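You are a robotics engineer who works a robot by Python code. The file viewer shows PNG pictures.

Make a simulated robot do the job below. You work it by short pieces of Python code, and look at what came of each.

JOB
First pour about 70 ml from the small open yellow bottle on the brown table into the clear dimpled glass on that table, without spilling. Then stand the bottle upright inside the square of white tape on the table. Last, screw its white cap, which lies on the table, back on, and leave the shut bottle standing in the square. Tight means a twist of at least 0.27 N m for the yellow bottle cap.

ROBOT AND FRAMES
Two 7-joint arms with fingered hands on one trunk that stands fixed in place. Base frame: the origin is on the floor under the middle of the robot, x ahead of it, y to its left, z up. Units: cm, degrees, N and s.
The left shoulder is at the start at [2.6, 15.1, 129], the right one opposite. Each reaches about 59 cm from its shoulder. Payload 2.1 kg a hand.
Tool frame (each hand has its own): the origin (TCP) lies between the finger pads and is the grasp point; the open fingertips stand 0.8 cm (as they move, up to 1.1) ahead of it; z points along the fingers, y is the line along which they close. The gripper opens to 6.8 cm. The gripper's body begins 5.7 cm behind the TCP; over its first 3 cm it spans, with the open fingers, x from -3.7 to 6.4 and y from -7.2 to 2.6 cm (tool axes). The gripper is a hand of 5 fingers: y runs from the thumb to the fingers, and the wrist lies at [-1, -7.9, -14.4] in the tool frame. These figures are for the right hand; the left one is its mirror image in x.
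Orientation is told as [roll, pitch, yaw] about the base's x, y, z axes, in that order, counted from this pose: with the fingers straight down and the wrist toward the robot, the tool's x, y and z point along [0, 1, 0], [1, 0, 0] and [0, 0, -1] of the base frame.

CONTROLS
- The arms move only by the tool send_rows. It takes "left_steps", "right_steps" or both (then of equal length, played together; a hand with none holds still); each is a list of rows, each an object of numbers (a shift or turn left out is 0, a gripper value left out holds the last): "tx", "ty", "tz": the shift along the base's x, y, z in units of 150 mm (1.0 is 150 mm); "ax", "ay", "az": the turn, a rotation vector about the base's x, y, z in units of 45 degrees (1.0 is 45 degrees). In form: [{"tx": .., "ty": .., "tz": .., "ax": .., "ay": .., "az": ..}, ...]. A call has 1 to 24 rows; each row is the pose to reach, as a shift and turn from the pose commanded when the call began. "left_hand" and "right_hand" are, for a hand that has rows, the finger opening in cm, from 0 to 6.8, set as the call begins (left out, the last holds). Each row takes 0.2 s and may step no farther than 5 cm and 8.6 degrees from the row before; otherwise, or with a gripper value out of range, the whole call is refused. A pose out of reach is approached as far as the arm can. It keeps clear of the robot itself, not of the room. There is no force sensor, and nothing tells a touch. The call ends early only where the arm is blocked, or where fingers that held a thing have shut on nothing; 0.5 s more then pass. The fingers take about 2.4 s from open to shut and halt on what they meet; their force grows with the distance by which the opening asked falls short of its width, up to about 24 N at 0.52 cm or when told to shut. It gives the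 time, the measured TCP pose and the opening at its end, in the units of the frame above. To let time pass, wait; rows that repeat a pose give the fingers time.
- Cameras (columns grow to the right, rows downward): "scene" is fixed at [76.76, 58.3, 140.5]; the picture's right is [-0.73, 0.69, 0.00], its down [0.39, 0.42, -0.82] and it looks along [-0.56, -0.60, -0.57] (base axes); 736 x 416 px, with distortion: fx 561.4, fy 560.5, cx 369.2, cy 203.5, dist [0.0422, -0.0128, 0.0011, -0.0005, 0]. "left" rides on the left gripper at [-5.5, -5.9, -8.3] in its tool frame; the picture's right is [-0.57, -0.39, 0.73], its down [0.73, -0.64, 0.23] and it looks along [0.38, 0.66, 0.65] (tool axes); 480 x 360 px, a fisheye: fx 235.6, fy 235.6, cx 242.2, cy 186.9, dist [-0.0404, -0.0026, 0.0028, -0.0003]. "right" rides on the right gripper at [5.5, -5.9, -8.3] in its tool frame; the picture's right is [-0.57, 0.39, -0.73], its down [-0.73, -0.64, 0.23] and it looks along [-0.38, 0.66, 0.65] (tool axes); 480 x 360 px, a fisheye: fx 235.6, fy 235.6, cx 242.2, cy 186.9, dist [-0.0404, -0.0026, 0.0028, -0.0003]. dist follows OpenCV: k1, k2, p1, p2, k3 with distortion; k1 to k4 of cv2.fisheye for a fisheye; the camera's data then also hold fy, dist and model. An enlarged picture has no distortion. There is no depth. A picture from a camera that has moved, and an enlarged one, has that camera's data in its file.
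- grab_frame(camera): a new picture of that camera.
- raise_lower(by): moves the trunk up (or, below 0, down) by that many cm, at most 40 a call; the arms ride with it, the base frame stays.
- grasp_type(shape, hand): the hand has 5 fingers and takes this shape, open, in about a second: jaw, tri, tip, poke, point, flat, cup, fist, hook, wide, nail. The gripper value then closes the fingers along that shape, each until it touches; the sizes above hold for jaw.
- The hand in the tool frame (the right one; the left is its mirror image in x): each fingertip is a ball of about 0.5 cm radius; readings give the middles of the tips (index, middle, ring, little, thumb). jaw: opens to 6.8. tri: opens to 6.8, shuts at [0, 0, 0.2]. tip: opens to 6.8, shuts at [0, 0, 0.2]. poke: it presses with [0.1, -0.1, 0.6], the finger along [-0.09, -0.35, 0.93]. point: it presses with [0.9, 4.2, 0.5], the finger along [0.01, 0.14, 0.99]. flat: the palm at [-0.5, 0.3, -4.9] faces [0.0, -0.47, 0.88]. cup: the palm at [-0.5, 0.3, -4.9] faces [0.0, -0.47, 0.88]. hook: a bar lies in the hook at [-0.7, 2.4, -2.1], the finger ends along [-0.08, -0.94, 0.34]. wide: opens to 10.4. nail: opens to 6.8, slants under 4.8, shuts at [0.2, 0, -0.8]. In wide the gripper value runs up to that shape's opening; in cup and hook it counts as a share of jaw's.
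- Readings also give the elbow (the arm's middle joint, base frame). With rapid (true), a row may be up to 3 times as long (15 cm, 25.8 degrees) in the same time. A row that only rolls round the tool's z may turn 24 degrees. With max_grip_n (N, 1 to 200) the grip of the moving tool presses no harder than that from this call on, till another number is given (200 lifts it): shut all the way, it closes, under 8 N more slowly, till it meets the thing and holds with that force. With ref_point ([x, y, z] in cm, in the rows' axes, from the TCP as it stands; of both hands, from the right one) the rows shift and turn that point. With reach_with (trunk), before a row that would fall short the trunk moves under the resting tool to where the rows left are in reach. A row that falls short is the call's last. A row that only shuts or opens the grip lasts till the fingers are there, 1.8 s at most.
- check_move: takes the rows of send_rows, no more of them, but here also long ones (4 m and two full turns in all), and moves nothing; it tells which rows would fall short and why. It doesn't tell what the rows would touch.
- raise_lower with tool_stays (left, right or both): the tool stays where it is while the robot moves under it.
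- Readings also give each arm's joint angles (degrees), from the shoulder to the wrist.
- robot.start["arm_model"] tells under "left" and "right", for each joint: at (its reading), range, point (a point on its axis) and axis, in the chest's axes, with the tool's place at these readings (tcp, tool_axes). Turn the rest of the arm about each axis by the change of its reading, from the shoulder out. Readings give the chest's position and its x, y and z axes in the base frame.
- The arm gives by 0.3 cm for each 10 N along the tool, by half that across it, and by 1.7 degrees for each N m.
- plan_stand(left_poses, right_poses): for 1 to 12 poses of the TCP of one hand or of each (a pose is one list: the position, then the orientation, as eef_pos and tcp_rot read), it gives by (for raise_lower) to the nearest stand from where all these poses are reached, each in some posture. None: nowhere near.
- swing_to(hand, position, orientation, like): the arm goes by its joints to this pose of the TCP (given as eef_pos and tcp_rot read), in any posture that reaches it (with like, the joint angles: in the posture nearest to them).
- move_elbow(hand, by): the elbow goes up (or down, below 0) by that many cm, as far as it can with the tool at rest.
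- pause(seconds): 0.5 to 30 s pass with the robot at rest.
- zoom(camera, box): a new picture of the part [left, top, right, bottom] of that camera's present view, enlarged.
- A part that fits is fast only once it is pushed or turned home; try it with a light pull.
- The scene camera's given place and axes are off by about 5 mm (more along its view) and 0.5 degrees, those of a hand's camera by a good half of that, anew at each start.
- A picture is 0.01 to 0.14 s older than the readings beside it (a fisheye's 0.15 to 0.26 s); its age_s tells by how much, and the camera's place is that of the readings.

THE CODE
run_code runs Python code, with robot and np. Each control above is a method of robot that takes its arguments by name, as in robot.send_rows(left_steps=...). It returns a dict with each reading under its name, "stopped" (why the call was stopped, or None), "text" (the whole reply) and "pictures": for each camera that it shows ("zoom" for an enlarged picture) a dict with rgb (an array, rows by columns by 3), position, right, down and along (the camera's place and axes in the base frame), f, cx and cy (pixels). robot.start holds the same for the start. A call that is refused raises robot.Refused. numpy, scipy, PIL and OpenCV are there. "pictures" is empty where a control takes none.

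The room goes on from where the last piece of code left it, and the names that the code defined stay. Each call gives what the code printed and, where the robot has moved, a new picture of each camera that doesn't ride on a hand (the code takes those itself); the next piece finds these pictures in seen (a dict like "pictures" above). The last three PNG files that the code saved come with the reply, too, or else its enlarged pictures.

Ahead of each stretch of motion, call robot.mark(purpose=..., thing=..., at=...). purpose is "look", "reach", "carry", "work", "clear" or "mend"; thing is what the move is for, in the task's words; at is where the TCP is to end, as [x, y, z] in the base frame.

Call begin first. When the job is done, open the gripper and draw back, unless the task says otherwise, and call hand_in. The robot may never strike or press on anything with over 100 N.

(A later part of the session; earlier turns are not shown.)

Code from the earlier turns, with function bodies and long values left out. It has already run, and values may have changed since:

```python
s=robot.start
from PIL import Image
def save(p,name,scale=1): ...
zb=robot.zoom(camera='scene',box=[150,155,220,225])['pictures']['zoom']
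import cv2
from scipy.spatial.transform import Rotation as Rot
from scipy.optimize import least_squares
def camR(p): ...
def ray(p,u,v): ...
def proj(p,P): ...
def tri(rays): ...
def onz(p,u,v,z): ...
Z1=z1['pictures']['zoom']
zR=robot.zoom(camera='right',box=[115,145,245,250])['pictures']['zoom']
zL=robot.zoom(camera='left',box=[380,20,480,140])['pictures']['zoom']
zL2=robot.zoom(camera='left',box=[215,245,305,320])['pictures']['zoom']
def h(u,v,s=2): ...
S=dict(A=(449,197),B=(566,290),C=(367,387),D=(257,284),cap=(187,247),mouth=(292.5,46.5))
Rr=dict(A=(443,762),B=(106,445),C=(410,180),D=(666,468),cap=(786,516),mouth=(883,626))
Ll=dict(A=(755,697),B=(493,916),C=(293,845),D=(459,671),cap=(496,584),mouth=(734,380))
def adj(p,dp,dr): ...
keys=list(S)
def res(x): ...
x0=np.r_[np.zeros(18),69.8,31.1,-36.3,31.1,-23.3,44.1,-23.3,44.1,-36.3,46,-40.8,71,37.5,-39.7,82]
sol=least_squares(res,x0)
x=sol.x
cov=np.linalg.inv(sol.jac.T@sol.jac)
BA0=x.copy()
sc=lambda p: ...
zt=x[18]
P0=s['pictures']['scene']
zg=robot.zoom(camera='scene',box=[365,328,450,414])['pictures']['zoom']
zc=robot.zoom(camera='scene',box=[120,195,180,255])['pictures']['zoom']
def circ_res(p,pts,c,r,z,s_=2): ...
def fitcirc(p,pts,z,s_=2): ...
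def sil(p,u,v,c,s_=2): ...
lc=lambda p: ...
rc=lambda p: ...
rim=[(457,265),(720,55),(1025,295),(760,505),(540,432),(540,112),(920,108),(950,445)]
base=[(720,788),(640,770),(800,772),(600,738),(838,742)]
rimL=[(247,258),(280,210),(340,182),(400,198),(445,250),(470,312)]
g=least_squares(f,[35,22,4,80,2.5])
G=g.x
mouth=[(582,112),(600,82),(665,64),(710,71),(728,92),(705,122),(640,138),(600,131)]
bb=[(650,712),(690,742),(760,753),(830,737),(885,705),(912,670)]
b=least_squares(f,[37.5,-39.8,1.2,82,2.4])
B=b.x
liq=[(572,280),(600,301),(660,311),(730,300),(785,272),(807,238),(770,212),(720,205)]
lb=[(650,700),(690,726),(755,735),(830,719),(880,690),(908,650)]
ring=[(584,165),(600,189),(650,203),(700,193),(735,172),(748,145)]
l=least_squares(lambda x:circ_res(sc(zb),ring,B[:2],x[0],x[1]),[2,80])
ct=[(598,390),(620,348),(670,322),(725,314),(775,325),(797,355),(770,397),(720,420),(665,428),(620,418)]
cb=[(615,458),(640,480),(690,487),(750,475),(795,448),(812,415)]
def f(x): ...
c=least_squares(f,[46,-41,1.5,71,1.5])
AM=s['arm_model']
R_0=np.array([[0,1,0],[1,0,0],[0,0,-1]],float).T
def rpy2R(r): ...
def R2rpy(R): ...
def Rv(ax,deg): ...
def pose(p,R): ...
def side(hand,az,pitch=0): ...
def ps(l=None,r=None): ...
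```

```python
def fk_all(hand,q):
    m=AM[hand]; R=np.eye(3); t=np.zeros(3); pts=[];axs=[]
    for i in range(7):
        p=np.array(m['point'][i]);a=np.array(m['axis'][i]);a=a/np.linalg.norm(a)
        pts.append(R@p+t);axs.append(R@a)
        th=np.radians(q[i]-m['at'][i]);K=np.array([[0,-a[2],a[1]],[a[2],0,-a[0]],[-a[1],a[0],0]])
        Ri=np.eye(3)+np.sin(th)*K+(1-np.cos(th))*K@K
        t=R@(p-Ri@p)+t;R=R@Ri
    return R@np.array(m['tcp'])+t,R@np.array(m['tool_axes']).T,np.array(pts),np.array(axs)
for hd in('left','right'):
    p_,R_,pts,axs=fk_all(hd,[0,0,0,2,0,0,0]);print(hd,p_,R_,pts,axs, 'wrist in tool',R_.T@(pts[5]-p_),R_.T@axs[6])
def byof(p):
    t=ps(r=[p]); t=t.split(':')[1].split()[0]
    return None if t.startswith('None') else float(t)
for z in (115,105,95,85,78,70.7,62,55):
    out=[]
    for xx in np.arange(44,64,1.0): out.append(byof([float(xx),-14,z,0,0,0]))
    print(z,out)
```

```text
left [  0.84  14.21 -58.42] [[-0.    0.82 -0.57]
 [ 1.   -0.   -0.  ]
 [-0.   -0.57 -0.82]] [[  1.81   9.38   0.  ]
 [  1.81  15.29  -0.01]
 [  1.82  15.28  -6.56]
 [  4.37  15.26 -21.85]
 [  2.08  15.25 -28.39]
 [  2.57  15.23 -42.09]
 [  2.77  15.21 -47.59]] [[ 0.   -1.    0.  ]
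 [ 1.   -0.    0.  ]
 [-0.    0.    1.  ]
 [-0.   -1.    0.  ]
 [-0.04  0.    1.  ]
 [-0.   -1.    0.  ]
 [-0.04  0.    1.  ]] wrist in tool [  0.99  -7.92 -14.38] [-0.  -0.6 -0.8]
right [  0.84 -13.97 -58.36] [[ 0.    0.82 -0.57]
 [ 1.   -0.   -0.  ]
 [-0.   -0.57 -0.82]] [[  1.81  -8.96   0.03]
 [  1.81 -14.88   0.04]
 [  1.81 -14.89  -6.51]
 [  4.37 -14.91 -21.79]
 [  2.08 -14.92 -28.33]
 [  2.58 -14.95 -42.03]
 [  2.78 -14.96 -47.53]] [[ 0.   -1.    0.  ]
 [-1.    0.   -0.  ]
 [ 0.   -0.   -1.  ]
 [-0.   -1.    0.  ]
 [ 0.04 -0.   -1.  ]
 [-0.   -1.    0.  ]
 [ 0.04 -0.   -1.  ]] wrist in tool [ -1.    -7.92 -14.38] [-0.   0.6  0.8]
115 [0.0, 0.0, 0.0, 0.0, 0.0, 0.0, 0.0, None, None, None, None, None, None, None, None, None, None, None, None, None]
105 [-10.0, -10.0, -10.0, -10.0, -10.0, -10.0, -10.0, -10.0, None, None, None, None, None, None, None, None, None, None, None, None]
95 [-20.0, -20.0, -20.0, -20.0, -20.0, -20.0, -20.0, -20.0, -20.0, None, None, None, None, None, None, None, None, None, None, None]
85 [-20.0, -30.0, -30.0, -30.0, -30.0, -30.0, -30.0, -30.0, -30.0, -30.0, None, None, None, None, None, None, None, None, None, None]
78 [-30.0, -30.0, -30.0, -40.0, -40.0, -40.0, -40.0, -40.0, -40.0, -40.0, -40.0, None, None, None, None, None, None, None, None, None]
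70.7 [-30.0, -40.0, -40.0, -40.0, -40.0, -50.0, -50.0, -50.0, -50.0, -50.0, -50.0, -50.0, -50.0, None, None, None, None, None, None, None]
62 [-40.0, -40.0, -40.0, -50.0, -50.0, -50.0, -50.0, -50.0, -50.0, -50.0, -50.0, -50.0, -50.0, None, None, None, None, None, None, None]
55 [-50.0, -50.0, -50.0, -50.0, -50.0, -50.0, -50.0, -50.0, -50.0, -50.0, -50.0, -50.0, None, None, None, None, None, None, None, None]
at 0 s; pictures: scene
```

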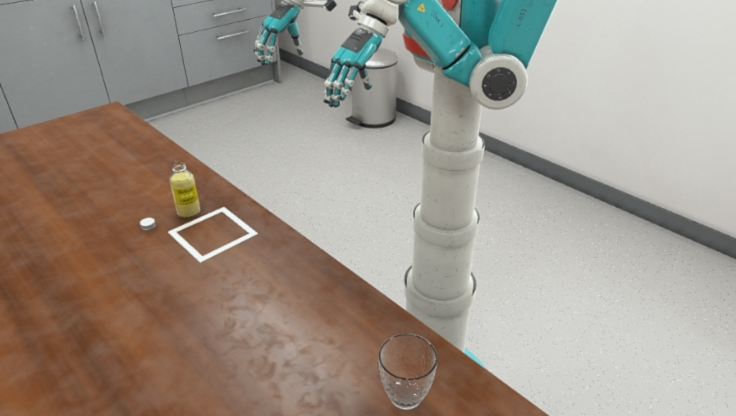

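```python
def chest_guess(by):
    xx=0.88+0.12*abs(by); return np.array([xx,-0.2,129.02+by]),Rv([0,1,0],np.degrees(np.arcsin(xx/32)))
def fkw(hand,q,ch):
    p,R,pts,axs=fk_all(hand,q); return ch[0]+ch[1]@p,ch[1]@R,pts@ch[1].T+ch[0],axs@ch[1].T
def ik(hand,p,R,q0,ch,iters=60):
    q=np.array(q0,float); rg=np.array(AM[hand]['range'])
    for _ in range(iters):
        pp,RR,pts,axs=fkw(hand,q,ch)
        e=np.r_[p-pp,20*Rot.from_matrix(R@RR.T).as_rotvec()]
        if np.linalg.norm(e)<0.02: break
        J=np.r_[np.cross(axs,pp-pts).T,20*axs.T]
        dq=np.degrees(J.T@np.linalg.solve(J@J.T+1.0*np.eye(6),e))
        m=np.abs(dq).max()
        if m>10: dq*=10/m
        q=np.clip(q+dq,rg[:,0]+1,rg[:,1]-1)
    return q,np.linalg.norm(e),pts
def slerp(Ra,Rb,t): return Rot.from_rotvec(Rot.from_matrix(Rb@Ra.T).as_rotvec()*t).as_matrix()@Ra
def track(hand,q,p,R,ch,n=12):
    p0,R0,_,_=fkw(hand,q,ch); em=0
    for t in np.linspace(0,1,n+1)[1:]:
        q,e,pts=ik(hand,p0+(np.array(p)-p0)*t,slerp(R0,R,t),q,ch); em=max(em,e)
    return q,em,pts
ch0=chest_guess(0);ch=chest_guess(-40)
Gc=G[:2];Bc=np.array([37.55,-39.79])
def show(n,r): print(n,r[0].round(0),round(r[1],2),'elbow',r[2][3],'wrist',r[2][5]); return r[0]
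def pourpose(Rg,tcp_in_b,daz_rel,paz,tilt,lip):
    # bottle frame: z along axis, origin at base; Rg tool axes in the bottle frame (tool az 0); daz_rel: pour direction in that frame
    Rz=Rv([0,0,1],paz-daz_rel); d=np.array([np.cos(np.radians(paz)),np.sin(np.radians(paz)),0])
    Rb=Rv(np.cross([0,0,1],d),tilt)@Rz
    lb=np.array([1.2*np.cos(np.radians(daz_rel)),1.2*np.sin(np.radians(daz_rel)),12.1])
    return np.array(lip)+Rb@(tcp_in_b-lb),Rb@Rg
for gaz in (0,):
    Rg=side('right',gaz,18)
    q=show('pre',track('right',AM['right']['at'],np.r_[Bc,75.3+40]-Rg[:,2]*9,Rg,ch0))
    q=show('grasp',track('right',q,np.r_[Bc,75.3],Rg,ch)); qg=q
    for paz in (110,125,140):
        q=qg
        for tilt in (0,30,60,86):
            p_,R_=pourpose(side('right',0,18),np.array([0.3,0,5.4]),52,paz,tilt,np.r_[Gc,{0:90,30:87,60:83,86:81}[tilt]])
            q=show(f'pour {paz} {tilt} {p_}',track('right',q,p_,R_,ch))
q=show('place',track('right',qg,[36.5,-28.8,75.3],side('right',20,18),ch))
q=show('cap',track('right',q,[46.1,-40.9,71.1],rpy2R([0,0,-30]),ch))
for yaw in (0,30,60,90,60,30,0,-30,-60,-90,-120):
    q=show(f'screw {yaw}',track('right',q,[36.5,-28.8,82],rpy2R([0,0,yaw]),ch))
```

```text
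pre [  0.  12.  50. 131.  16. -63.  77.] 0.0 elbow [  3.88 -21.58 108.04] wrist [ 15.   -31.87 121.57]
grasp [ 13.  12.  42. 120.   8. -54.  80.] 0.01 elbow [ 10.25 -21.16  67.8 ] wrist [ 23.56 -31.86  78.8 ]
pour 110 0 [37.87 23.35 83.3 ] [ 75. -22. -77.  83. -10. -86. 148.] 4.71 elbow [25.24 -4.61 81.12] wrist [24.78 15.02 86.31]
pour 110 30 [38.96 20.33 81.71] [ 83. -20. -84.  86.  -5. -93. 129.] 0.01 elbow [26.41 -5.4  83.17] wrist [24.13 14.59 85.92]
pour 110 60 [39.68 18.37 80.53] [ 90. -19. -94.  85.  -2. -97. 111.] 0.01 elbow [26.91 -5.44 85.22] wrist [24.11 14.66 84.33]
pour 110 86 [39.83 17.95 81.55] [ 95. -22. -98.  82.  -3. -99.  89.] 0.55 elbow [26.64 -4.56 86.49] wrist [24.08 15.45 84.12]
pour 125 0 [38.07 23.52 83.3 ] [ 59. -22. -61.  89. -12. -68. 121.] 5.2 elbow [22.81 -4.86 76.76] wrist [26.43 12.44 86.77]
pour 125 30 [39.92 20.89 81.71] [ 67. -15. -68.  91. -12. -72. 105.] 0.01 elbow [25.1  -7.19 78.24] wrist [27.07 11.51 85.92]
pour 125 60 [41.11 19.19 80.53] [ 74. -12. -78.  90. -15. -75.  90.] 0.01 elbow [26.5  -8.29 80.09] wrist [27.03 11.57 84.33]
pour 125 86 [41.36 18.82 81.55] [ 82. -13. -86.  88. -16. -79.  76.] 0.0 elbow [27.27 -7.81 82.56] wrist [26.44 12.42 84.15]
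pour 140 0 [38.23 23.75 83.3 ] [ 54. -22. -49.  88.   6. -56.  95.] 4.91 elbow [22.12 -5.14 75.7 ] wrist [29.83 10.04 86.78]
pour 140 30 [40.69 21.68 81.71] [ 61. -14. -56.  88.   1. -54.  82.] 0.01 elbow [24.38 -7.71 76.79] wrist [30.7   9.3  85.92]
pour 140 60 [42.28 20.35 80.53] [ 67.  -9. -66.  87.  -8. -52.  72.] 0.0 elbow [25.69 -9.27 77.9 ] wrist [30.65  9.34 84.33]
pour 140 86 [42.62 20.06 81.55] [ 73.  -8. -74.  87. -16. -54.  62.] 0.0 elbow [26.72 -9.55 79.68] wrist [29.86 10.01 84.15]
place [ -1.   7.  34. 138.  20. -56.  76.] 0.01 elbow [  5.41 -19.23  67.25] wrist [ 20.63 -26.14  78.79]
cap [ 59.  51. -17.  61.  37. -72.  17.] 0.01 elbow [ 19.93 -31.49  81.08] wrist [ 38.73 -37.8   85.48]
screw 0 [ 43.  68.   2. 115.  69. -97.  23.] 0.0 elbow [ 13.98 -35.39  83.4 ] wrist [ 28.57 -29.8   96.38]
screw 30 [ 47.  66.   2. 103.  85. -97. -11.] 0.02 elbow [ 14.75 -35.06  83.17] wrist [ 30.12 -33.62  96.38]
screw 60 [  61.   60.   -7.   86.   94. -109.  -43.] 0.02 elbow [ 17.7  -33.87  83.68] wrist [ 33.39 -36.15  96.38]
screw 90 [  86.   62.  -42.   67.  109. -114.  -74.] 0.02 elbow [ 19.47 -33.47  87.61] wrist [ 37.49 -36.72  96.39]
screw 60 [ 77.  74. -40.  86. 110. -92. -46.] 0.02 elbow [ 15.08 -35.67  87.63] wrist [ 33.41 -36.16  96.38]
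screw 30 [ 73.  85. -41. 102. 101. -76. -12.] 0.02 elbow [ 11.53 -36.69  88.83] wrist [ 30.14 -33.62  96.38]
screw 0 [ 74.  87. -42. 115.  81. -77.  28.] 0.0 elbow [ 10.93 -36.79  89.15] wrist [ 28.58 -29.8   96.38]
screw -30 [ 77.  78. -43. 120.  64. -98.  62.] 0.02 elbow [ 13.79 -36.13  88.09] wrist [ 29.12 -25.71  96.38]
screw -60 [ 103.   71.  -73.  117.   61. -114.   93.] 0.07 elbow [ 16.93 -34.88  90.01] wrist [ 31.67 -22.44  96.39]
screw -90 [ 135.   59. -116.  105.   79. -114.  126.] 0.06 elbow [ 18.92 -32.59  95.49] wrist [ 35.5  -20.88  96.39]
screw -120 [ 140.   47. -131.   89.   98. -114.  147.] 0.02 elbow [ 21.07 -29.63  98.04] wrist [ 39.59 -21.44  96.39]
at 0 s; pictures: none, as the robot has not moved
```

```python
from scipy.interpolate import CubicSpline, PchipInterpolator
from scipy.spatial.transform import RotationSpline
last=dict(s); CMD={}
def meas(hand,r=None):
    r=r or last; return np.array(r[hand+'_eef_pos'],float),rpy2R(r[hand+'_tcp_rot'])
def sync(*hands):
    for hd in hands or('left','right'): CMD[hd]=meas(hd)
sync()
def chest(): return np.array(last['chest position']),np.array(last['chest axes']).T
def rep(r,hands=('left','right')):
    global last
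    last={**last,**r}
    print('t',r.get('clock'),'stopped',r['stopped'])
    for hd in hands: print(hd,last[hd+'_eef_pos'],last[hd+'_tcp_rot'],'w',last[hd+'_gripper_width'],'q',last[hd+'_joint angles'],'elbow',last[hd+'_elbow'])
    print('chest',last['chest position'])
    extra=[l for l in r['text'].split('\n') if not l.startswith(('left_','right_','clock','chest','trunk travel'))]
    if extra: print(extra)
def dense(wps,n=400):
    P=np.array([w[0] for w in wps],float);Rs=Rot.from_matrix(np.array([w[1] for w in wps]))
    d=[max(np.linalg.norm(P[i+1]-P[i])/5,np.degrees((Rs[i+1]*Rs[i].inv()).magnitude())/8.6,1e-3) for i in range(len(P)-1)]
    t=np.r_[0,np.cumsum(d)];tt=np.linspace(0,t[-1],n)
    return PchipInterpolator(t,P)(tt),RotationSpline(t,Rs)(tt)
def timed(P,Rs,vs=4.0,va=7.5,n=None,ramp=2.5):
    ds=np.maximum(np.linalg.norm(np.diff(P,axis=0),axis=1)/vs,np.degrees((Rs[1:]*Rs[:-1].inv()).magnitude())/va)+1e-9
    c=np.r_[0,np.cumsum(ds)]
    if n is None: n=int(np.ceil(c[-1]+ramp))
    k=np.arange(n)+.5; v=np.minimum(1,np.minimum(k,n-k)/ramp); u=np.cumsum(v)/v.sum()*c[-1]
    out=[]
    for ui in u:
        f=np.interp(ui,c,np.arange(len(c)));i=min(int(f),len(c)-2);a=f-i
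        out.append((P[i]*(1-a)+P[i+1]*a,slerp(Rs[i].as_matrix(),Rs[i+1].as_matrix(),a)))
    return out
def path(hand,wps,**kw): return timed(*dense([CMD[hand]]+[(np.array(p,float),R) for p,R in wps]),**kw)
def rows(hand,poses):
    p0,R0=CMD[hand];out=[]
    for p,R in poses:
        t=(np.array(p)-p0)/15;a=np.degrees(Rot.from_matrix(R@R0.T).as_rotvec())/45
        out.append(dict(zip(('tx','ty','tz','ax','ay','az'),[float(v) for v in np.r_[t,a]])))
    return out
def check(left=None,right=None):
    kw={}
    for hd,ps_ in(('left',left),('right',right)):
        if ps_:
            if len(ps_)>24: ps_=[ps_[int(round(i))] for i in np.linspace(0,len(ps_)-1,24)]
            kw[hd+'_steps']=rows(hd,ps_)
    print(robot.check_move(**kw)['text'])
def go(left=None,right=None,**kw):
    n=len(left or right);k=int(np.ceil(n/24));cuts=np.linspace(0,n,k+1).round().astype(int)
    hs=[hd for hd,p_ in(('left',left),('right',right)) if p_]
    for a,b in zip(cuts[:-1],cuts[1:]):
        args=dict(kw)
        for hd,ps_ in(('left',left),('right',right)):
            if ps_: args[hd+'_steps']=rows(hd,ps_[a:b])
        r=robot.send_rows(**args)
        for hd,ps_ in(('left',left),('right',right)):
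            if ps_: CMD[hd]=(np.array(ps_[b-1][0],float),ps_[b-1][1])
        rep(r,hs)
        for hd in hs:
            m=meas(hd);print(' err',hd,m[0]-CMD[hd][0],np.degrees(Rot.from_matrix(m[1]@CMD[hd][1].T).as_rotvec()))
        if r['stopped']: sync(*hs);break
    return r
def sim(hand,poses,ch=None,every=4):
    q=np.array(last[hand+'_joint angles']);ch=ch or chest()
    for i,(p,R) in enumerate(poses):
        q,e,pts=ik(hand,p,R,q,ch)
        if i%every==0 or i==len(poses)-1 or e>0.1: print(i,p,q.round(0),round(e,2),'elb',pts[3],'wr',pts[5])
    return q
GAZ=15;Rg=side('right',GAZ,18);ah=np.array([np.cos(np.radians(GAZ)),np.sin(np.radians(GAZ)),0])
pre=np.r_[Bc,81+40]-ah*10.5
pr=path('right',[(pre,Rg)]);pl=path('left',[([24,16,106],rpy2R([0,0,10])),([16.5,29,105],rpy2R([0,0,10]))],n=len(pr))
print(len(pr));qr=sim('right',pr);ql=sim('left',pl);check(pl,pr)
show('r low',track('right',qr,pre-[0,0,40],Rg,ch));show('l low',track('left',ql,pl[-1][0]-[0,0,40],pl[-1][1],ch))
```

```text
16
0 [ 19.91 -25.75 103.91] [-50.  41.  33. 142.  40. -60.  19.] 0.0 elb [ -8.17 -30.43 117.6 ] wr [ 11.83 -26.89 118.2 ]
4 [ 21.93 -30.25 108.5 ] [-49.  35.  51. 135.  61. -52.  22.] 0.0 elb [ -9.34 -29.19 117.17] wr [ 10.52 -32.16 120.21]
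8 [ 24.16 -35.25 113.61] [-41.  33.  60. 127.  68. -50.  36.] 0.0 elb [ -7.96 -28.66 115.37] wr [  9.88 -35.98 121.75]
12 [ 26.4  -40.26 118.7 ] [-28.  34.  62. 122.  60. -51.  62.] 0.0 elb [ -4.57 -29.04 113.63] wr [ 10.81 -37.98 123.44]
15 [ 27.41 -42.51 121.  ] [-20.  35.  61. 120.  52. -53.  76.] 0.01 elb [ -2.32 -29.41 113.08] wr [ 11.84 -38.48 124.49]
0 [ 25.38  -0.58 106.08] [  10.   -1.  -48.  129.  -23. -109.   36.] 0.0 elb [  7.71  12.76 107.71] wr [ 17.48   0.32 120.48]
4 [ 24.97   7.97 106.06] [   3.   12.  -32.  143.  -13. -108.   33.] 0.22 elb [  5.29  18.44 107.41] wr [ 17.1    8.1  120.33]
5 [ 24.74  10.34 106.04] [  -0.   16.  -25.  143.   -9. -107.   33.] 1.7 elb [  4.3   20.03 107.62] wr [ 17.47  10.18 119.57]
6 [ 24.46  12.71 106.03] [  -4.   19.  -19.  143.   -4. -105.   33.] 2.92 elb [  3.13  21.62 108.  ] wr [ 17.64  12.51 118.93]
7 [ 24.14  15.06 106.01] [  -8.   23.  -11.  143.    2. -103.   32.] 3.79 elb [  1.8   23.15 108.55] wr [ 17.56  15.05 118.5 ]
8 [ 23.71  17.4  105.97] [-13.  26.  -2. 143.   9. -99.  31.] 4.28 elb [  0.27  24.56 109.29] wr [ 17.16  17.69 118.26]
9 [ 22.92  19.65 105.88] [-19.  28.   7. 143.  15. -94.  30.] 4.66 elb [ -1.71  25.73 110.26] wr [ 16.27  20.31 118.05]
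10 [ 21.86  21.77 105.74] [-27.  30.  16. 143.  21. -89.  27.] 4.77 elb [ -3.96  26.48 111.39] wr [ 14.93  22.77 117.92]
11 [ 20.6   23.78 105.57] [-34.  29.  26. 143.  28. -83.  23.] 4.47 elb [ -6.22  26.74 112.61] wr [ 13.3   24.95 117.97]
12 [ 19.21  25.7  105.38] [-41.  28.  34. 143.  34. -77.  19.] 3.69 elb [ -8.3   26.62 113.83] wr [ 11.55  26.76 118.19]
13 [ 17.73  27.55 105.17] [-47.  26.  41. 143.  40. -72.  13.] 2.43 elb [-10.11  26.28 115.04] wr [  9.82  28.21 118.57]
14 [ 16.81  28.64 105.04] [-50.  25.  45. 143.  44. -69.  10.] 1.48 elb [-11.05  26.01 115.75] wr [  8.83  28.9  118.85]
15 [ 16.5  29.  105. ] [-51.  25.  46. 143.  46. -68.   8.] 1.13 elb [-11.35  25.92 115.98] wr [  8.51  29.11 118.95]
left hand would fall short: row 6, 7, 8, 9, 10, 11, 12, 13, 14, 15, 16 (row 6: joint 4 at its end (1 is at the shoulder); short by 2.1 cm and 1.0 degrees; the last pose is in reach with the trunk moved by 5.0 cm; with reach_with the robot looks for a place from which the rows are in reach)
left fingertips at the last pose, as now bent (base frame): [[20.2, 29.4, 104.8], [20.1, 30.5, 104.7], [19.9, 31.5, 105.0], [19.6, 32.5, 106.2], [12.6, 28.4, 104.9]]
right fingertips at the last pose, as now bent (base frame): [[28.5, -46.0, 121.4], [28.3, -46.2, 120.3], [27.7, -46.3, 119.4], [26.2, -46.5, 118.8], [26.3, -38.6, 121.0]]
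r low [-23.  30.  73. 124.  63. -52.  72.] 0.01 elbow [ -1.74 -28.05  73.56] wrist [ 11.84 -38.47  84.49]
l low [-58.  15.  54. 143.  54. -56.  -1.] 3.36 elbow [-11.08  22.8   79.74] wrist [ 7.87 30.   78.27]
at 0 s; pictures: scene
```

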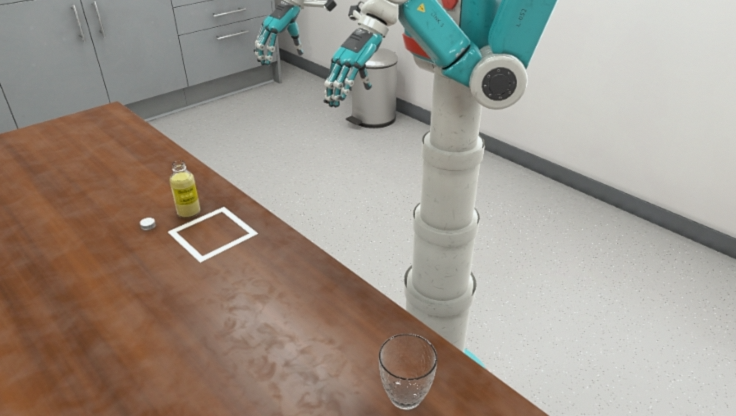

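```python
RLp=side('left',-25,18)
pr=path('right',[(pre,Rg)],n=17)
pl=path('left',[([36,16,113],slerp(CMD['left'][1],RLp,.5)),([28,39,121.5],RLp)],n=len(pr))
print(len(pr));ql=sim('left',pl,every=2);check(pl,pr)
show('l low',track('left',ql,pl[-1][0]-[0,0,40],pl[-1][1],ch))
```

```text
17
0 [ 25.94  -0.66 106.26] [  11.   -2.  -47.  129.  -22. -108.   36.] 0.01 elb [  7.92  12.67 107.77] wr [ 17.88   0.4  120.56]
2 [ 29.94   2.77 107.71] [  12.    2.  -34.  131.  -15. -101.   38.] 0.0 elb [  8.67  14.35 107.84] wr [ 20.59   4.62 121.11]
4 [ 33.61   7.49 109.64] [ 12.   5. -18. 132.  -5. -93.  40.] 0.0 elb [  9.02  16.2  107.96] wr [ 22.67   9.95 121.67]
6 [ 35.64  12.65 111.69] [ 11.   7.  -3. 132.   5. -87.  42.] 0.0 elb [  8.78  17.78 108.03] wr [ 23.21  15.27 122.13]
8 [ 35.92  18.21 113.85] [  9.   9.  12. 134.  15. -82.  45.] 0.0 elb [  8.    19.16 108.04] wr [ 22.16  20.53 122.56]
10 [ 34.87  24.32 116.16] [  8.  11.  29. 134.  27. -79.  47.] 0.0 elb [  7.29  20.58 108.2 ] wr [ 20.05  25.89 123.1 ]
12 [ 32.63  30.67 118.49] [  8.  14.  45. 131.  40. -79.  49.] 0.0 elb [  6.85  22.29 108.63] wr [ 17.07  31.15 123.8 ]
14 [ 29.47  36.69 120.67] [  9.  19.  60. 125.  50. -81.  51.] 0.0 elb [  6.56  24.37 109.43] wr [ 13.52  35.93 124.64]
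16 [ 28.   39.  121.5] [ 10.  22.  66. 122.  53. -82.  52.] 0.01 elb [  6.43  25.32 109.89] wr [ 11.98  37.72 125.  ]
every row is in reach
left fingertips at the last pose, as now bent (base frame): [[29.8, 42.4, 121.8], [29.6, 42.6, 120.8], [29.0, 42.9, 119.8], [27.6, 43.3, 119.2], [26.3, 35.5, 121.5]]
right fingertips at the last pose, as now bent (base frame): [[28.5, -46.0, 121.4], [28.3, -46.2, 120.3], [27.7, -46.3, 119.4], [26.2, -46.5, 118.8], [26.3, -38.6, 121.0]]
l low [  9.  22.  77. 127.  64. -85.  53.] 0.01 elbow [ 7.72 25.51 69.33] wrist [11.98 37.73 85.  ]
at 0 s; pictures: scene
```

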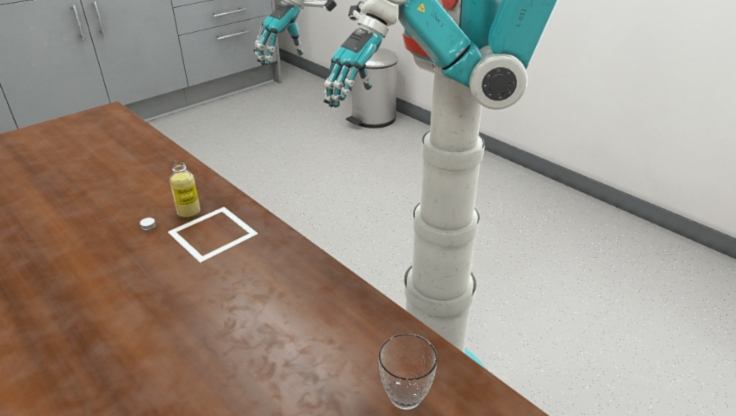

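```python
robot.mark(purpose='reach',thing='small open yellow bottle',at=[37.8,-39.7,75.4])
r=go(pl,pr)
if not r['stopped']:
    r=robot.raise_lower(by=-40);rep(r);sync();print(last['chest axes'],last['trunk travel left (down, up)'])
L1=robot.grab_frame(camera='left')['pictures']['left']
R1=robot.grab_frame(camera='right')['pictures']['right']
save(L1,'L1.png',2);save(R1,'R1.png',2)
```

```text
t 4.5 stopped None
left [27.88, 39.16, 121.37] [-72.2, 0.0, 64.9] w 6.78 q [-2.0, 26.5, 63.8, 121.7, 58.1, -72.0, 58.1] elbow [2.69, 26.98, 110.31]
right [27.22, -42.38, 120.94] [71.7, 0.1, -75.0] w 6.77 q [-16.4, 33.0, 62.1, 120.3, 51.1, -57.2, 73.5] elbow [-1.64, -28.96, 112.27]
chest [0.83, 0.0, 129.07]
["left joints allow a turn about the tool's z of: [200.0, -150.0]", "right joints allow a turn about the tool's z of: [130.0, -30.0]"]
 err left [-0.12  0.16 -0.13] [-0.08 -0.18 -0.1 ]
 err right [-0.19  0.13 -0.06] [0.02 0.32 0.  ]
t 9.6 stopped None
left [27.94, 38.96, 81.56] [-72.2, 0.0, 64.9] w 6.78 q [-4.7, 26.5, 74.0, 126.5, 69.4, -69.1, 60.0] elbow [2.21, 26.95, 70.72]
right [27.13, -42.32, 81.26] [71.7, 0.1, -75.0] w 6.77 q [-8.3, 27.4, 74.3, 124.8, 60.9, -63.3, 66.2] elbow [0.99, -27.39, 71.19]
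chest [5.2, -0.02, 89.02]
[[0.9748, 0.0, -0.2232], [0.0, 1.0, 0.0], [0.2232, 0.0, 0.9748]] [-12.9, 77.5]
at 10 s; pictures: scene, L1.png, R1.png
```

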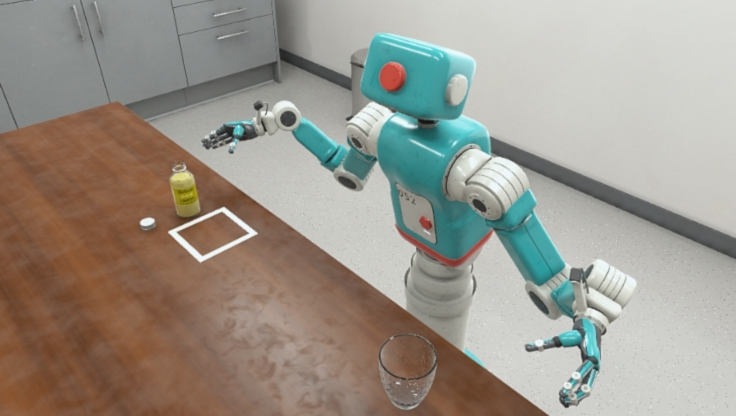

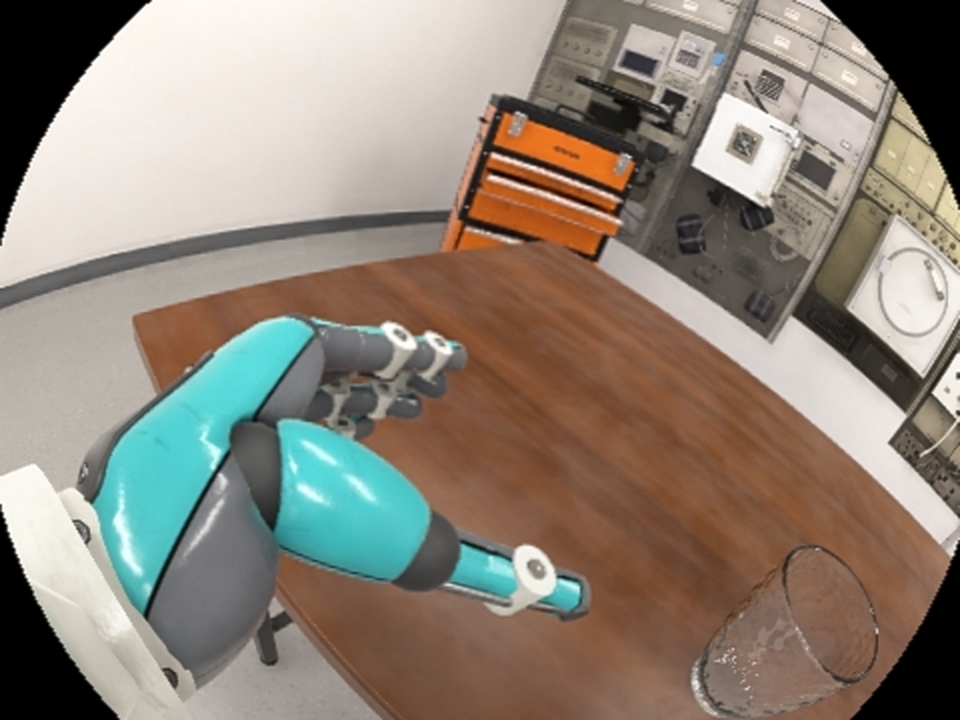

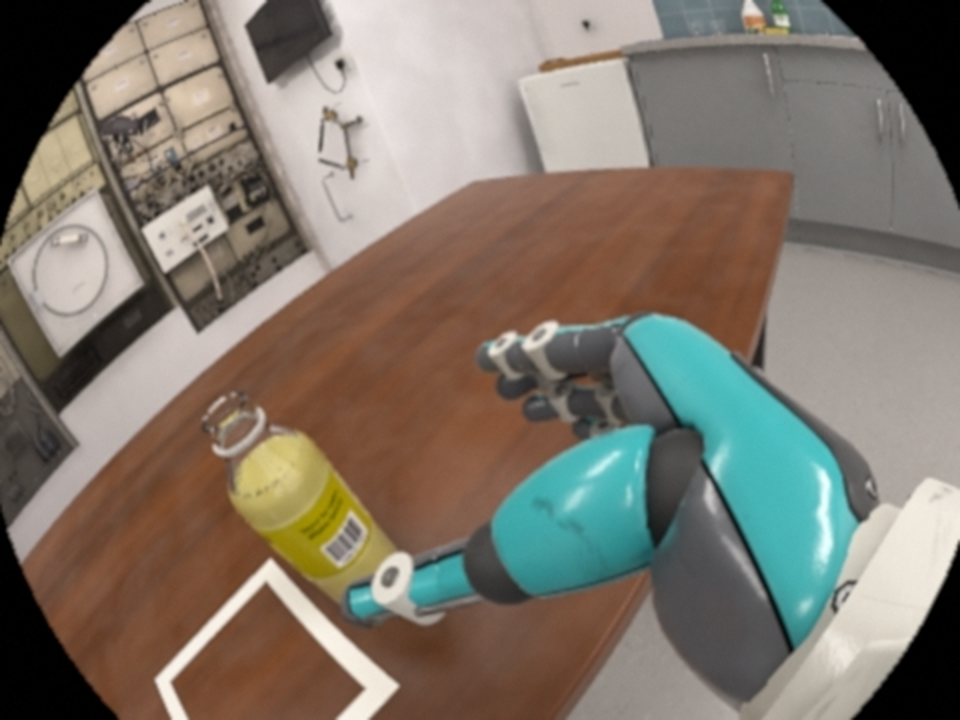

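```python
def zoom(cam,box): return robot.zoom(camera=cam,box=[int(v) for v in box])['pictures']['zoom']
def zoom_at(cam,P,half,pic=None):
    pic=pic or robot.grab_frame(camera=cam)['pictures'][cam]
    u,v=proj(pic,P)[0];H,W=pic['rgb'].shape[:2]
    return zoom(cam,[max(0,u-half),max(0,v-half),min(W,u+half),min(H,v+half)])
def view(p,P,halfcm,size=900,up=(0,0,1)):
    # re-render picture p as a pinhole looking at P, upright
    o=np.array(p['position'],float);a=np.array(P,float)-o;D=np.linalg.norm(a);a/=D
    r_=np.cross(a,up);r_/=np.linalg.norm(r_);d=np.cross(a,r_);f=size/2*D/halfcm
    uu,vv=np.meshgrid(np.arange(size),np.arange(size))
    X=o+a+((uu.ravel()-size/2)/f)[:,None]*r_+((vv.ravel()-size/2)/f)[:,None]*d
    if 'dist' in p: m=proj(p,X)
    else:
        Y=(X-o)@camR(p);m=Y[:,:2]/Y[:,2:]*p['f']+[p['cx'],p['cy']]
    m=m.reshape(size,size,2).astype(np.float32)
    return dict(rgb=cv2.remap(p['rgb'],m[...,0],m[...,1],cv2.INTER_CUBIC),position=o,right=r_,down=d,along=a,f=f,cx=size/2,cy=size/2)
def ringpts(c,r,R=np.eye(3),n=72):
    t=np.linspace(0,2*np.pi,n,endpoint=False);return np.array(c)+(np.c_[r*np.cos(t),r*np.sin(t),0*t])@R.T
def over(p,name,sets,scale=1):
    im=np.ascontiguousarray(cv2.resize(p['rgb'],None,fx=scale,fy=scale,interpolation=cv2.INTER_CUBIC))
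    cols=[(255,0,0),(0,255,255),(0,0,255),(255,0,255),(0,255,0)]
    for i,P in enumerate(sets):
        for u,v in proj(p,P):
            if abs(u)<5000 and abs(v)<5000: cv2.circle(im,(int(round((u+.5)*scale-.5)),int(round((v+.5)*scale-.5))),1,cols[i%5],-1)
    Image.fromarray(im).save(name)
zR1=zoom('right',[70,185,215,360]);zL1=zoom('left',[338,262,448,360])
vR=view(zR1,np.r_[Bc,75.5],8.5,1000);vL=view(zL1,np.r_[Gc,74.5],6.5,1000)
over(vR,'vR.png',[ringpts(np.r_[Bc,82.03],1.23,n=24),ringpts(np.r_[Bc,zt],2.36,n=36),np.c_[BA0[19:27].reshape(4,2),[zt]*4]])
over(vL,'vL.png',[ringpts(np.r_[Gc,G[3]],4.04,n=36),ringpts(np.r_[Gc,zt],2.27,n=36)])
```

```text
at 10 s; pictures: vR.png, vL.png
```

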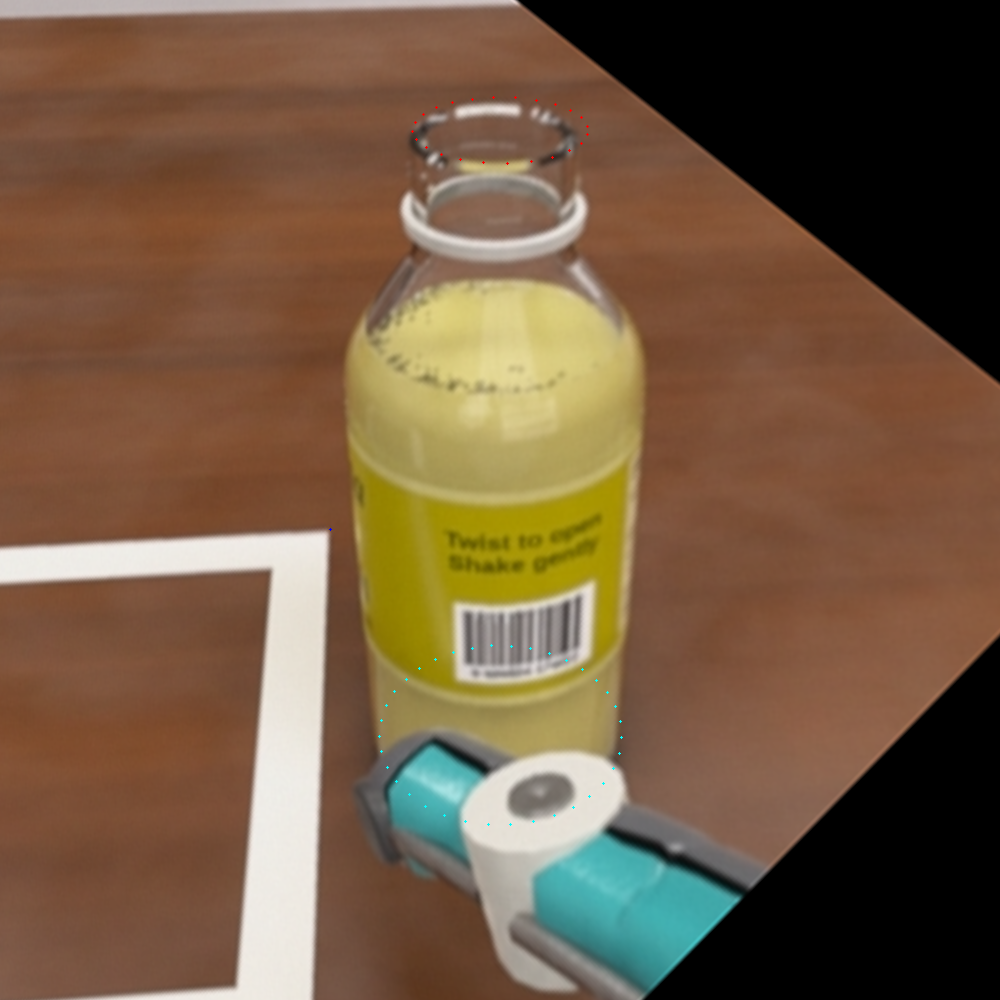

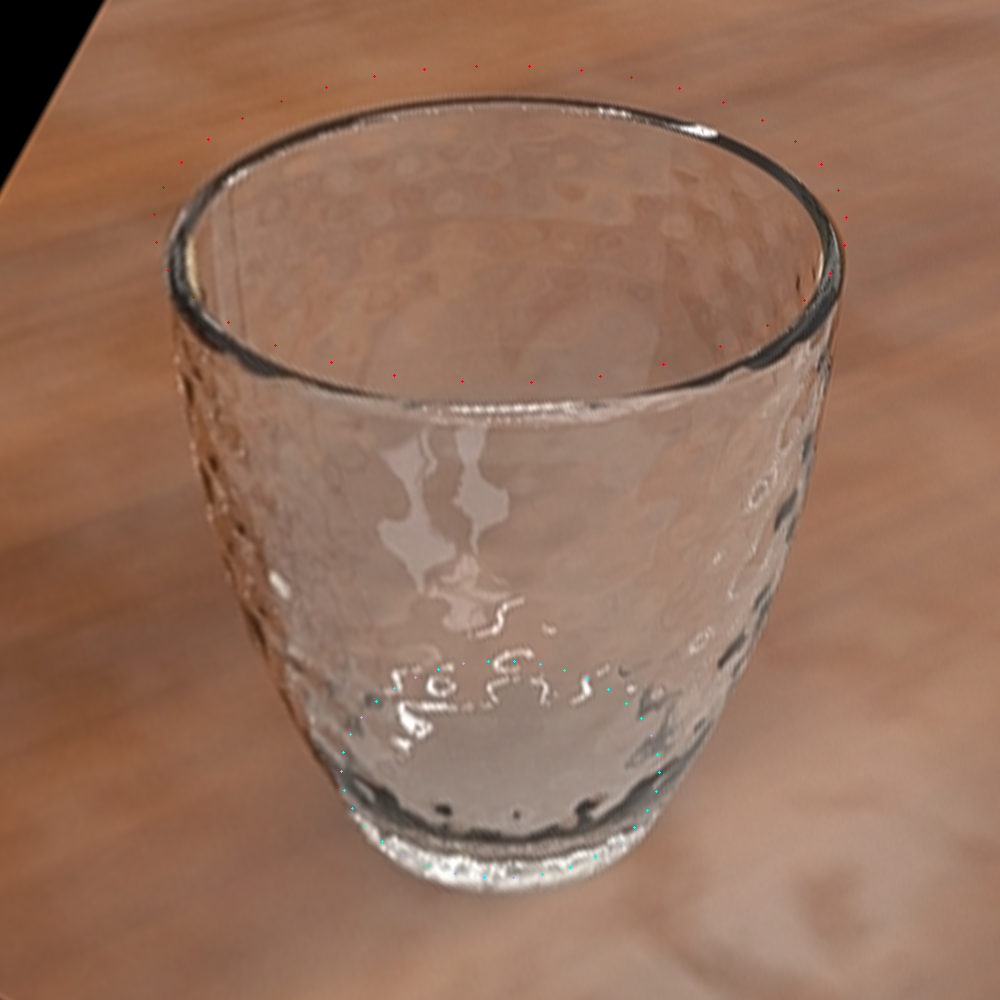

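```python
def cadj(p,x6):
    C=camR(p); return adj(p,C@x6[:3],C@x6[3:])
OBS=[] # (cam, viewid, pic, kind, name, pts(in pic px), sigma_px)
def add(cam,vid,pic,kind,name,pts,s_=1,sig=1.0): OBS.append((cam,vid,{k:v for k,v in pic.items() if k!='rgb'},kind,name,np.array([h(u,v,s_) for u,v in pts]),sig))
for k in 'ABCD':
    add('scene',None,Z1,'pt',k,[S[k]],1,.7);add('right','r0',zR,'pt',k,[Rr[k]],2,.7);add('left','l0',zL,'pt',k,[Ll[k]],2,.7)
for k in('cap','mouth'):
    add('right','r0',zR,'pt',k,[Rr[k]],2,1);add('left','l0',zL,'pt',k,[Ll[k]],2,1)
add('scene',None,zg,'ci','rim',rim,2,2);add('scene',None,zg,'ci','gbase',base,2,2);add('left','l0',zL2,'ci','rim',rimL,2,2)
add('scene',None,zb,'ci','mouth',mouth,2,1.5);add('scene',None,zb,'ci','bbase',bb,2,1.5)
add('scene',None,zc,'ci','cap',ct,2,1);add('scene',None,zc,'ci','cbase',cb,2,1)
add('right','r1',vR,'pt','D',[(329,532)],1,2)
add('right','r1',vR,'ci','mouth',[(409,141),(440,112),(490,102),(545,109),(579,138),(550,163),(495,172),(440,165)],1,3)
add('right','r1',vR,'si','body',[(348,430),(357,540),(368,650),(376,740),(643,420),(635,540),(625,650),(617,745)],1,3)
add('scene',None,zb,'si','body',[(570,385),(615,575),(643,690),(850,320),(888,515),(915,645)],2,1.5)
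add('left','l1',vL,'ci','rim',[(166,268),(230,168),(350,114),(500,95),(660,114),(780,165),(846,265),(760,362),(510,412),(260,366)],1,4)
add('left','l1',vL,'ci','gbase',[(375,850),(430,883),(500,895),(570,886),(630,853)],1,4)
PAR=dict(zt=[zt],A=[31.1,-36.4],B=[31.1,-23.3],C=[44.1,-23.4],D=[44.1,-36.3],cap=[46.1,-40.9,1.11,1.43],bot=[37.55,-39.8,12.1,1.23,2.33,2.38],gl=[37.3,24.2,8.8,4,2.3],scene=[0]*6,left=[0]*6,right=[0]*6)
def feat(P,n):
    z=P['zt'][0]
    if n in 'ABCD': return np.r_[P[n],z],0
    if n=='cap': return np.r_[P['cap'][:2],z+P['cap'][2]],P['cap'][3]
    if n=='cbase': return np.r_[P['cap'][:2],z],P['cap'][3]
    if n=='mouth': return np.r_[P['bot'][:2],z+P['bot'][2]],P['bot'][3]
    if n=='bbase': return np.r_[P['bot'][:2],z+.03],P['bot'][4]
    if n=='body': return np.r_[P['bot'][:2],z],P['bot'][5]
    if n=='rim': return np.r_[P['gl'][:2],z+P['gl'][2]],P['gl'][3]
    if n=='gbase': return np.r_[P['gl'][:2],z+.05],P['gl'][4]
def runBA():
    global PAR
    for o in OBS:
        if o[1] and o[1] not in PAR: PAR[o[1]]=[0]*6
    ks=list(PAR);ix=np.cumsum([0]+[len(PAR[k]) for k in ks]);vids={o[1] for o in OBS if o[1]}
    un=lambda x:{k:x[a:b] for k,a,b in zip(ks,ix[:-1],ix[1:])}
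    def res(x):
        P=un(x);r=[]
        for cam,vid,pic,kind,name,pts,sig in OBS:
            c=cadj(pic,P[cam]+(P[vid] if vid else 0));C,rad=feat(P,name)
            Rm=camR(c);o=c['position'];D=np.c_[(pts-[c['cx'],c['cy']])/c['f'],np.ones(len(pts))]@Rm.T
            k=c['f']/((C-o)@Rm[:,2])/sig
            if kind=='pt':
                Y=(C-o)@Rm;r+=list((Y[:2]/Y[2]*c['f']+[c['cx'],c['cy']]-pts[0])/sig)
            elif kind=='ci':
                X=o+D*((C[2]-o[2])/D[:,2])[:,None];e=X-C;n=np.linalg.norm(e,axis=1);e=e/n[:,None]
                nn=np.cross(np.cross([0,0,1],e),D);nn/=np.linalg.norm(nn,axis=1)[:,None]
                r+=list((n-rad)*np.abs((nn*e).sum(1))*k)
            else:
                d=D[:,:2]/np.linalg.norm(D[:,:2],axis=1)[:,None];w=(C-o)[:2]
                r+=list((np.abs(d[:,0]*w[1]-d[:,1]*w[0])-rad)*k)
        r+=list(P['scene']/[.3,.3,.6,.3,.3,.3])+list(P['left']/[.17,.17,.3,.2,.2,.2])+list(P['right']/[.17,.17,.3,.2,.2,.2])
        for v in vids: r+=list(P[v]/[.05,.05,.05,.1,.1,.1])
        return np.array(r)
    so=least_squares(res,np.concatenate([np.array(PAR[k],float) for k in ks]));PAR=un(so.x)
    sd=un(np.sqrt(np.diag(np.linalg.inv(so.jac.T@so.jac))))
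    for k in ks: print(k,PAR[k],'+-',sd[k])
    print('cost',so.cost,len(so.fun))
runBA()
zt=PAR['zt'][0];Bc=PAR['bot'][:2];Gc=PAR['gl'][:2]
cR=cadj(vR,PAR['right']+PAR['r1']);cL=cadj(vL,PAR['left']+PAR['l1'])
def profile(c,pts,ctr,zs,s_=1):
    pts=np.array(pts,float);t=np.r_[0,np.cumsum(np.linalg.norm(np.diff(pts,axis=0),axis=1))]
    pp=PchipInterpolator(t,pts)(np.linspace(0,t[-1],80))
    return np.array([min(np.linalg.norm(onz(c,*h(u,v,s_),zt+z)[:2]-ctr) for u,v in pp) for z in zs])
zs=np.array([0.5,1,1.5,2,2.5,3,3.5,4,5,6,7,8])
print(zs)
print(profile(cL,[(168,290),(184,400),(205,500),(240,615),(275,690),(305,750),(335,800),(355,828)],Gc,zs))
print(profile(cL,[(843,290),(826,400),(803,500),(772,600),(738,680),(705,750),(675,795),(655,825)],Gc,zs))
zs=np.array([7,7.5,8,8.25,8.5,8.75,9,9.25,9.5,10,10.3]);print(zs)
print(profile(cR,[(350,460),(346,410),(345,375),(352,342),(372,308),(395,275),(413,250)],Bc,zs))
print(profile(cR,[(641,460),(644,410),(645,370),(637,335),(617,302),(596,272),(577,247)],Bc,zs))
lq=[(368,335),(385,363),(430,384),(500,393),(560,380),(605,360),(622,332)]
l=least_squares(lambda x:circ_res(cR,lq,Bc,x[0],x[1],1),[2,79]);print('liq',l.x-[0,zt],l.fun)
```

```text
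zt [69.83] +- [0.1]
A [ 31.04 -36.71] +- [0.17 0.13]
B [ 31.08 -23.63] +- [0.17 0.1 ]
C [ 44.1  -23.66] +- [0.17 0.11]
D [ 44.13 -36.67] +- [0.18 0.12]
cap [ 46.07 -41.25   1.1    1.42] +- [0.19 0.14 0.02 0.01]
bot [ 37.53 -40.1   12.12   1.22   2.33   2.38] +- [0.18 0.13 0.05 0.02 0.04 0.02]
gl [37.17 23.97  8.79  4.03  2.33] +- [0.15 0.14 0.1  0.02 0.07]
scene [-0.09  0.11  0.03  0.18 -0.1  -0.2 ] +- [0.22 0.21 0.33 0.11 0.12 0.1 ]
left [ 0.18 -0.11 -0.21 -0.01  0.26  0.08] +- [0.13 0.12 0.17 0.14 0.15 0.14]
right [ 0.32 -0.06  0.04 -0.03  0.1  -0.02] +- [0.12 0.11 0.18 0.14 0.14 0.13]
r0 [ 0.01 -0.01  0.02  0.02  0.04 -0.04] +- [0.05 0.05 0.05 0.09 0.09 0.09]
l0 [ 0.05  0.05  0.01 -0.13  0.14  0.02] +- [0.05 0.05 0.05 0.09 0.09 0.09]
r1 [ 0.02  0.   -0.02 -0.03 -0.02  0.03] +- [0.05 0.05 0.05 0.09 0.09 0.1 ]
l1 [-0.04 -0.06 -0.01  0.13 -0.07 -0.  ] +- [0.05 0.05 0.05 0.09 0.1  0.1 ]
cost 23.947407552491175 162
[0.5 1.  1.5 2.  2.5 3.  3.5 4.  5.  6.  7.  8. ]
[2.54 2.73 2.91 3.06 3.21 3.35 3.49 3.61 3.79 3.91 3.98 4.02]
[2.52 2.72 2.92 3.08 3.21 3.34 3.46 3.58 3.76 3.89 3.98 4.03]
[ 7.    7.5   8.    8.25  8.5   8.75  9.    9.25  9.5  10.   10.3 ]
[2.4  2.4  2.38 2.37 2.33 2.23 2.08 1.92 1.76 1.42 1.24]
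[2.39 2.38 2.36 2.35 2.32 2.24 2.11 1.95 1.79 1.45 1.24]
liq [1.96 9.11] [ 0.01  0.04  0.02  0.03 -0.08 -0.02 -0.01]
at 10 s; pictures: none, as the robot has not moved
```

```python
def cal(p,cam): return cadj(p,PAR[cam])
gp=np.r_[Bc,zt+5.5]+0.2*ah
pr=path('right',[(gp-ah*4.5+[0,0,1.0],Rg),(gp,Rg)],vs=2.0)
sim('right',pr)
r=go(right=pr)
R2=robot.grab_frame(camera='right')['pictures']['right'];save(R2,'R2.png',2)
z=zoom('scene',[130,130,290,250]);save(z,'z.png',2)
```

```text
0 [ 27.37 -42.3   80.96] [ -8.  27.  73. 124.  60. -63.  66.] 0.01 elb [  1.2 -27.1  71.3] wr [ 11.82 -38.26  84.53]
4 [ 32.66 -41.37  76.63] [ -0.  24.  57. 118.  48. -53.  65.] 0.0 elb [  4.08 -25.71  69.73] wr [ 17.1  -37.33  80.12]
8 [ 37.73 -40.05  75.33] [ 10.  23.  45. 112.  36. -50.  68.] 0.01 elb [  7.88 -25.2   69.26] wr [ 22.16 -36.02  78.83]
t 11.8 stopped None
right [37.75, -40.03, 75.16] [72.1, 0.1, -75.0] w 6.77 q [10.2, 22.5, 45.5, 112.3, 35.5, -50.3, 67.2] elbow [7.9, -25.27, 68.98]
chest [5.24, -0.01, 89.05]
["right joints allow a turn about the tool's z of: [140.0, -30.0]"]
 err right [ 0.02  0.02 -0.17] [ 0.12 -0.07 -0.  ]
at 12 s; pictures: scene, R2.png, z.png
```

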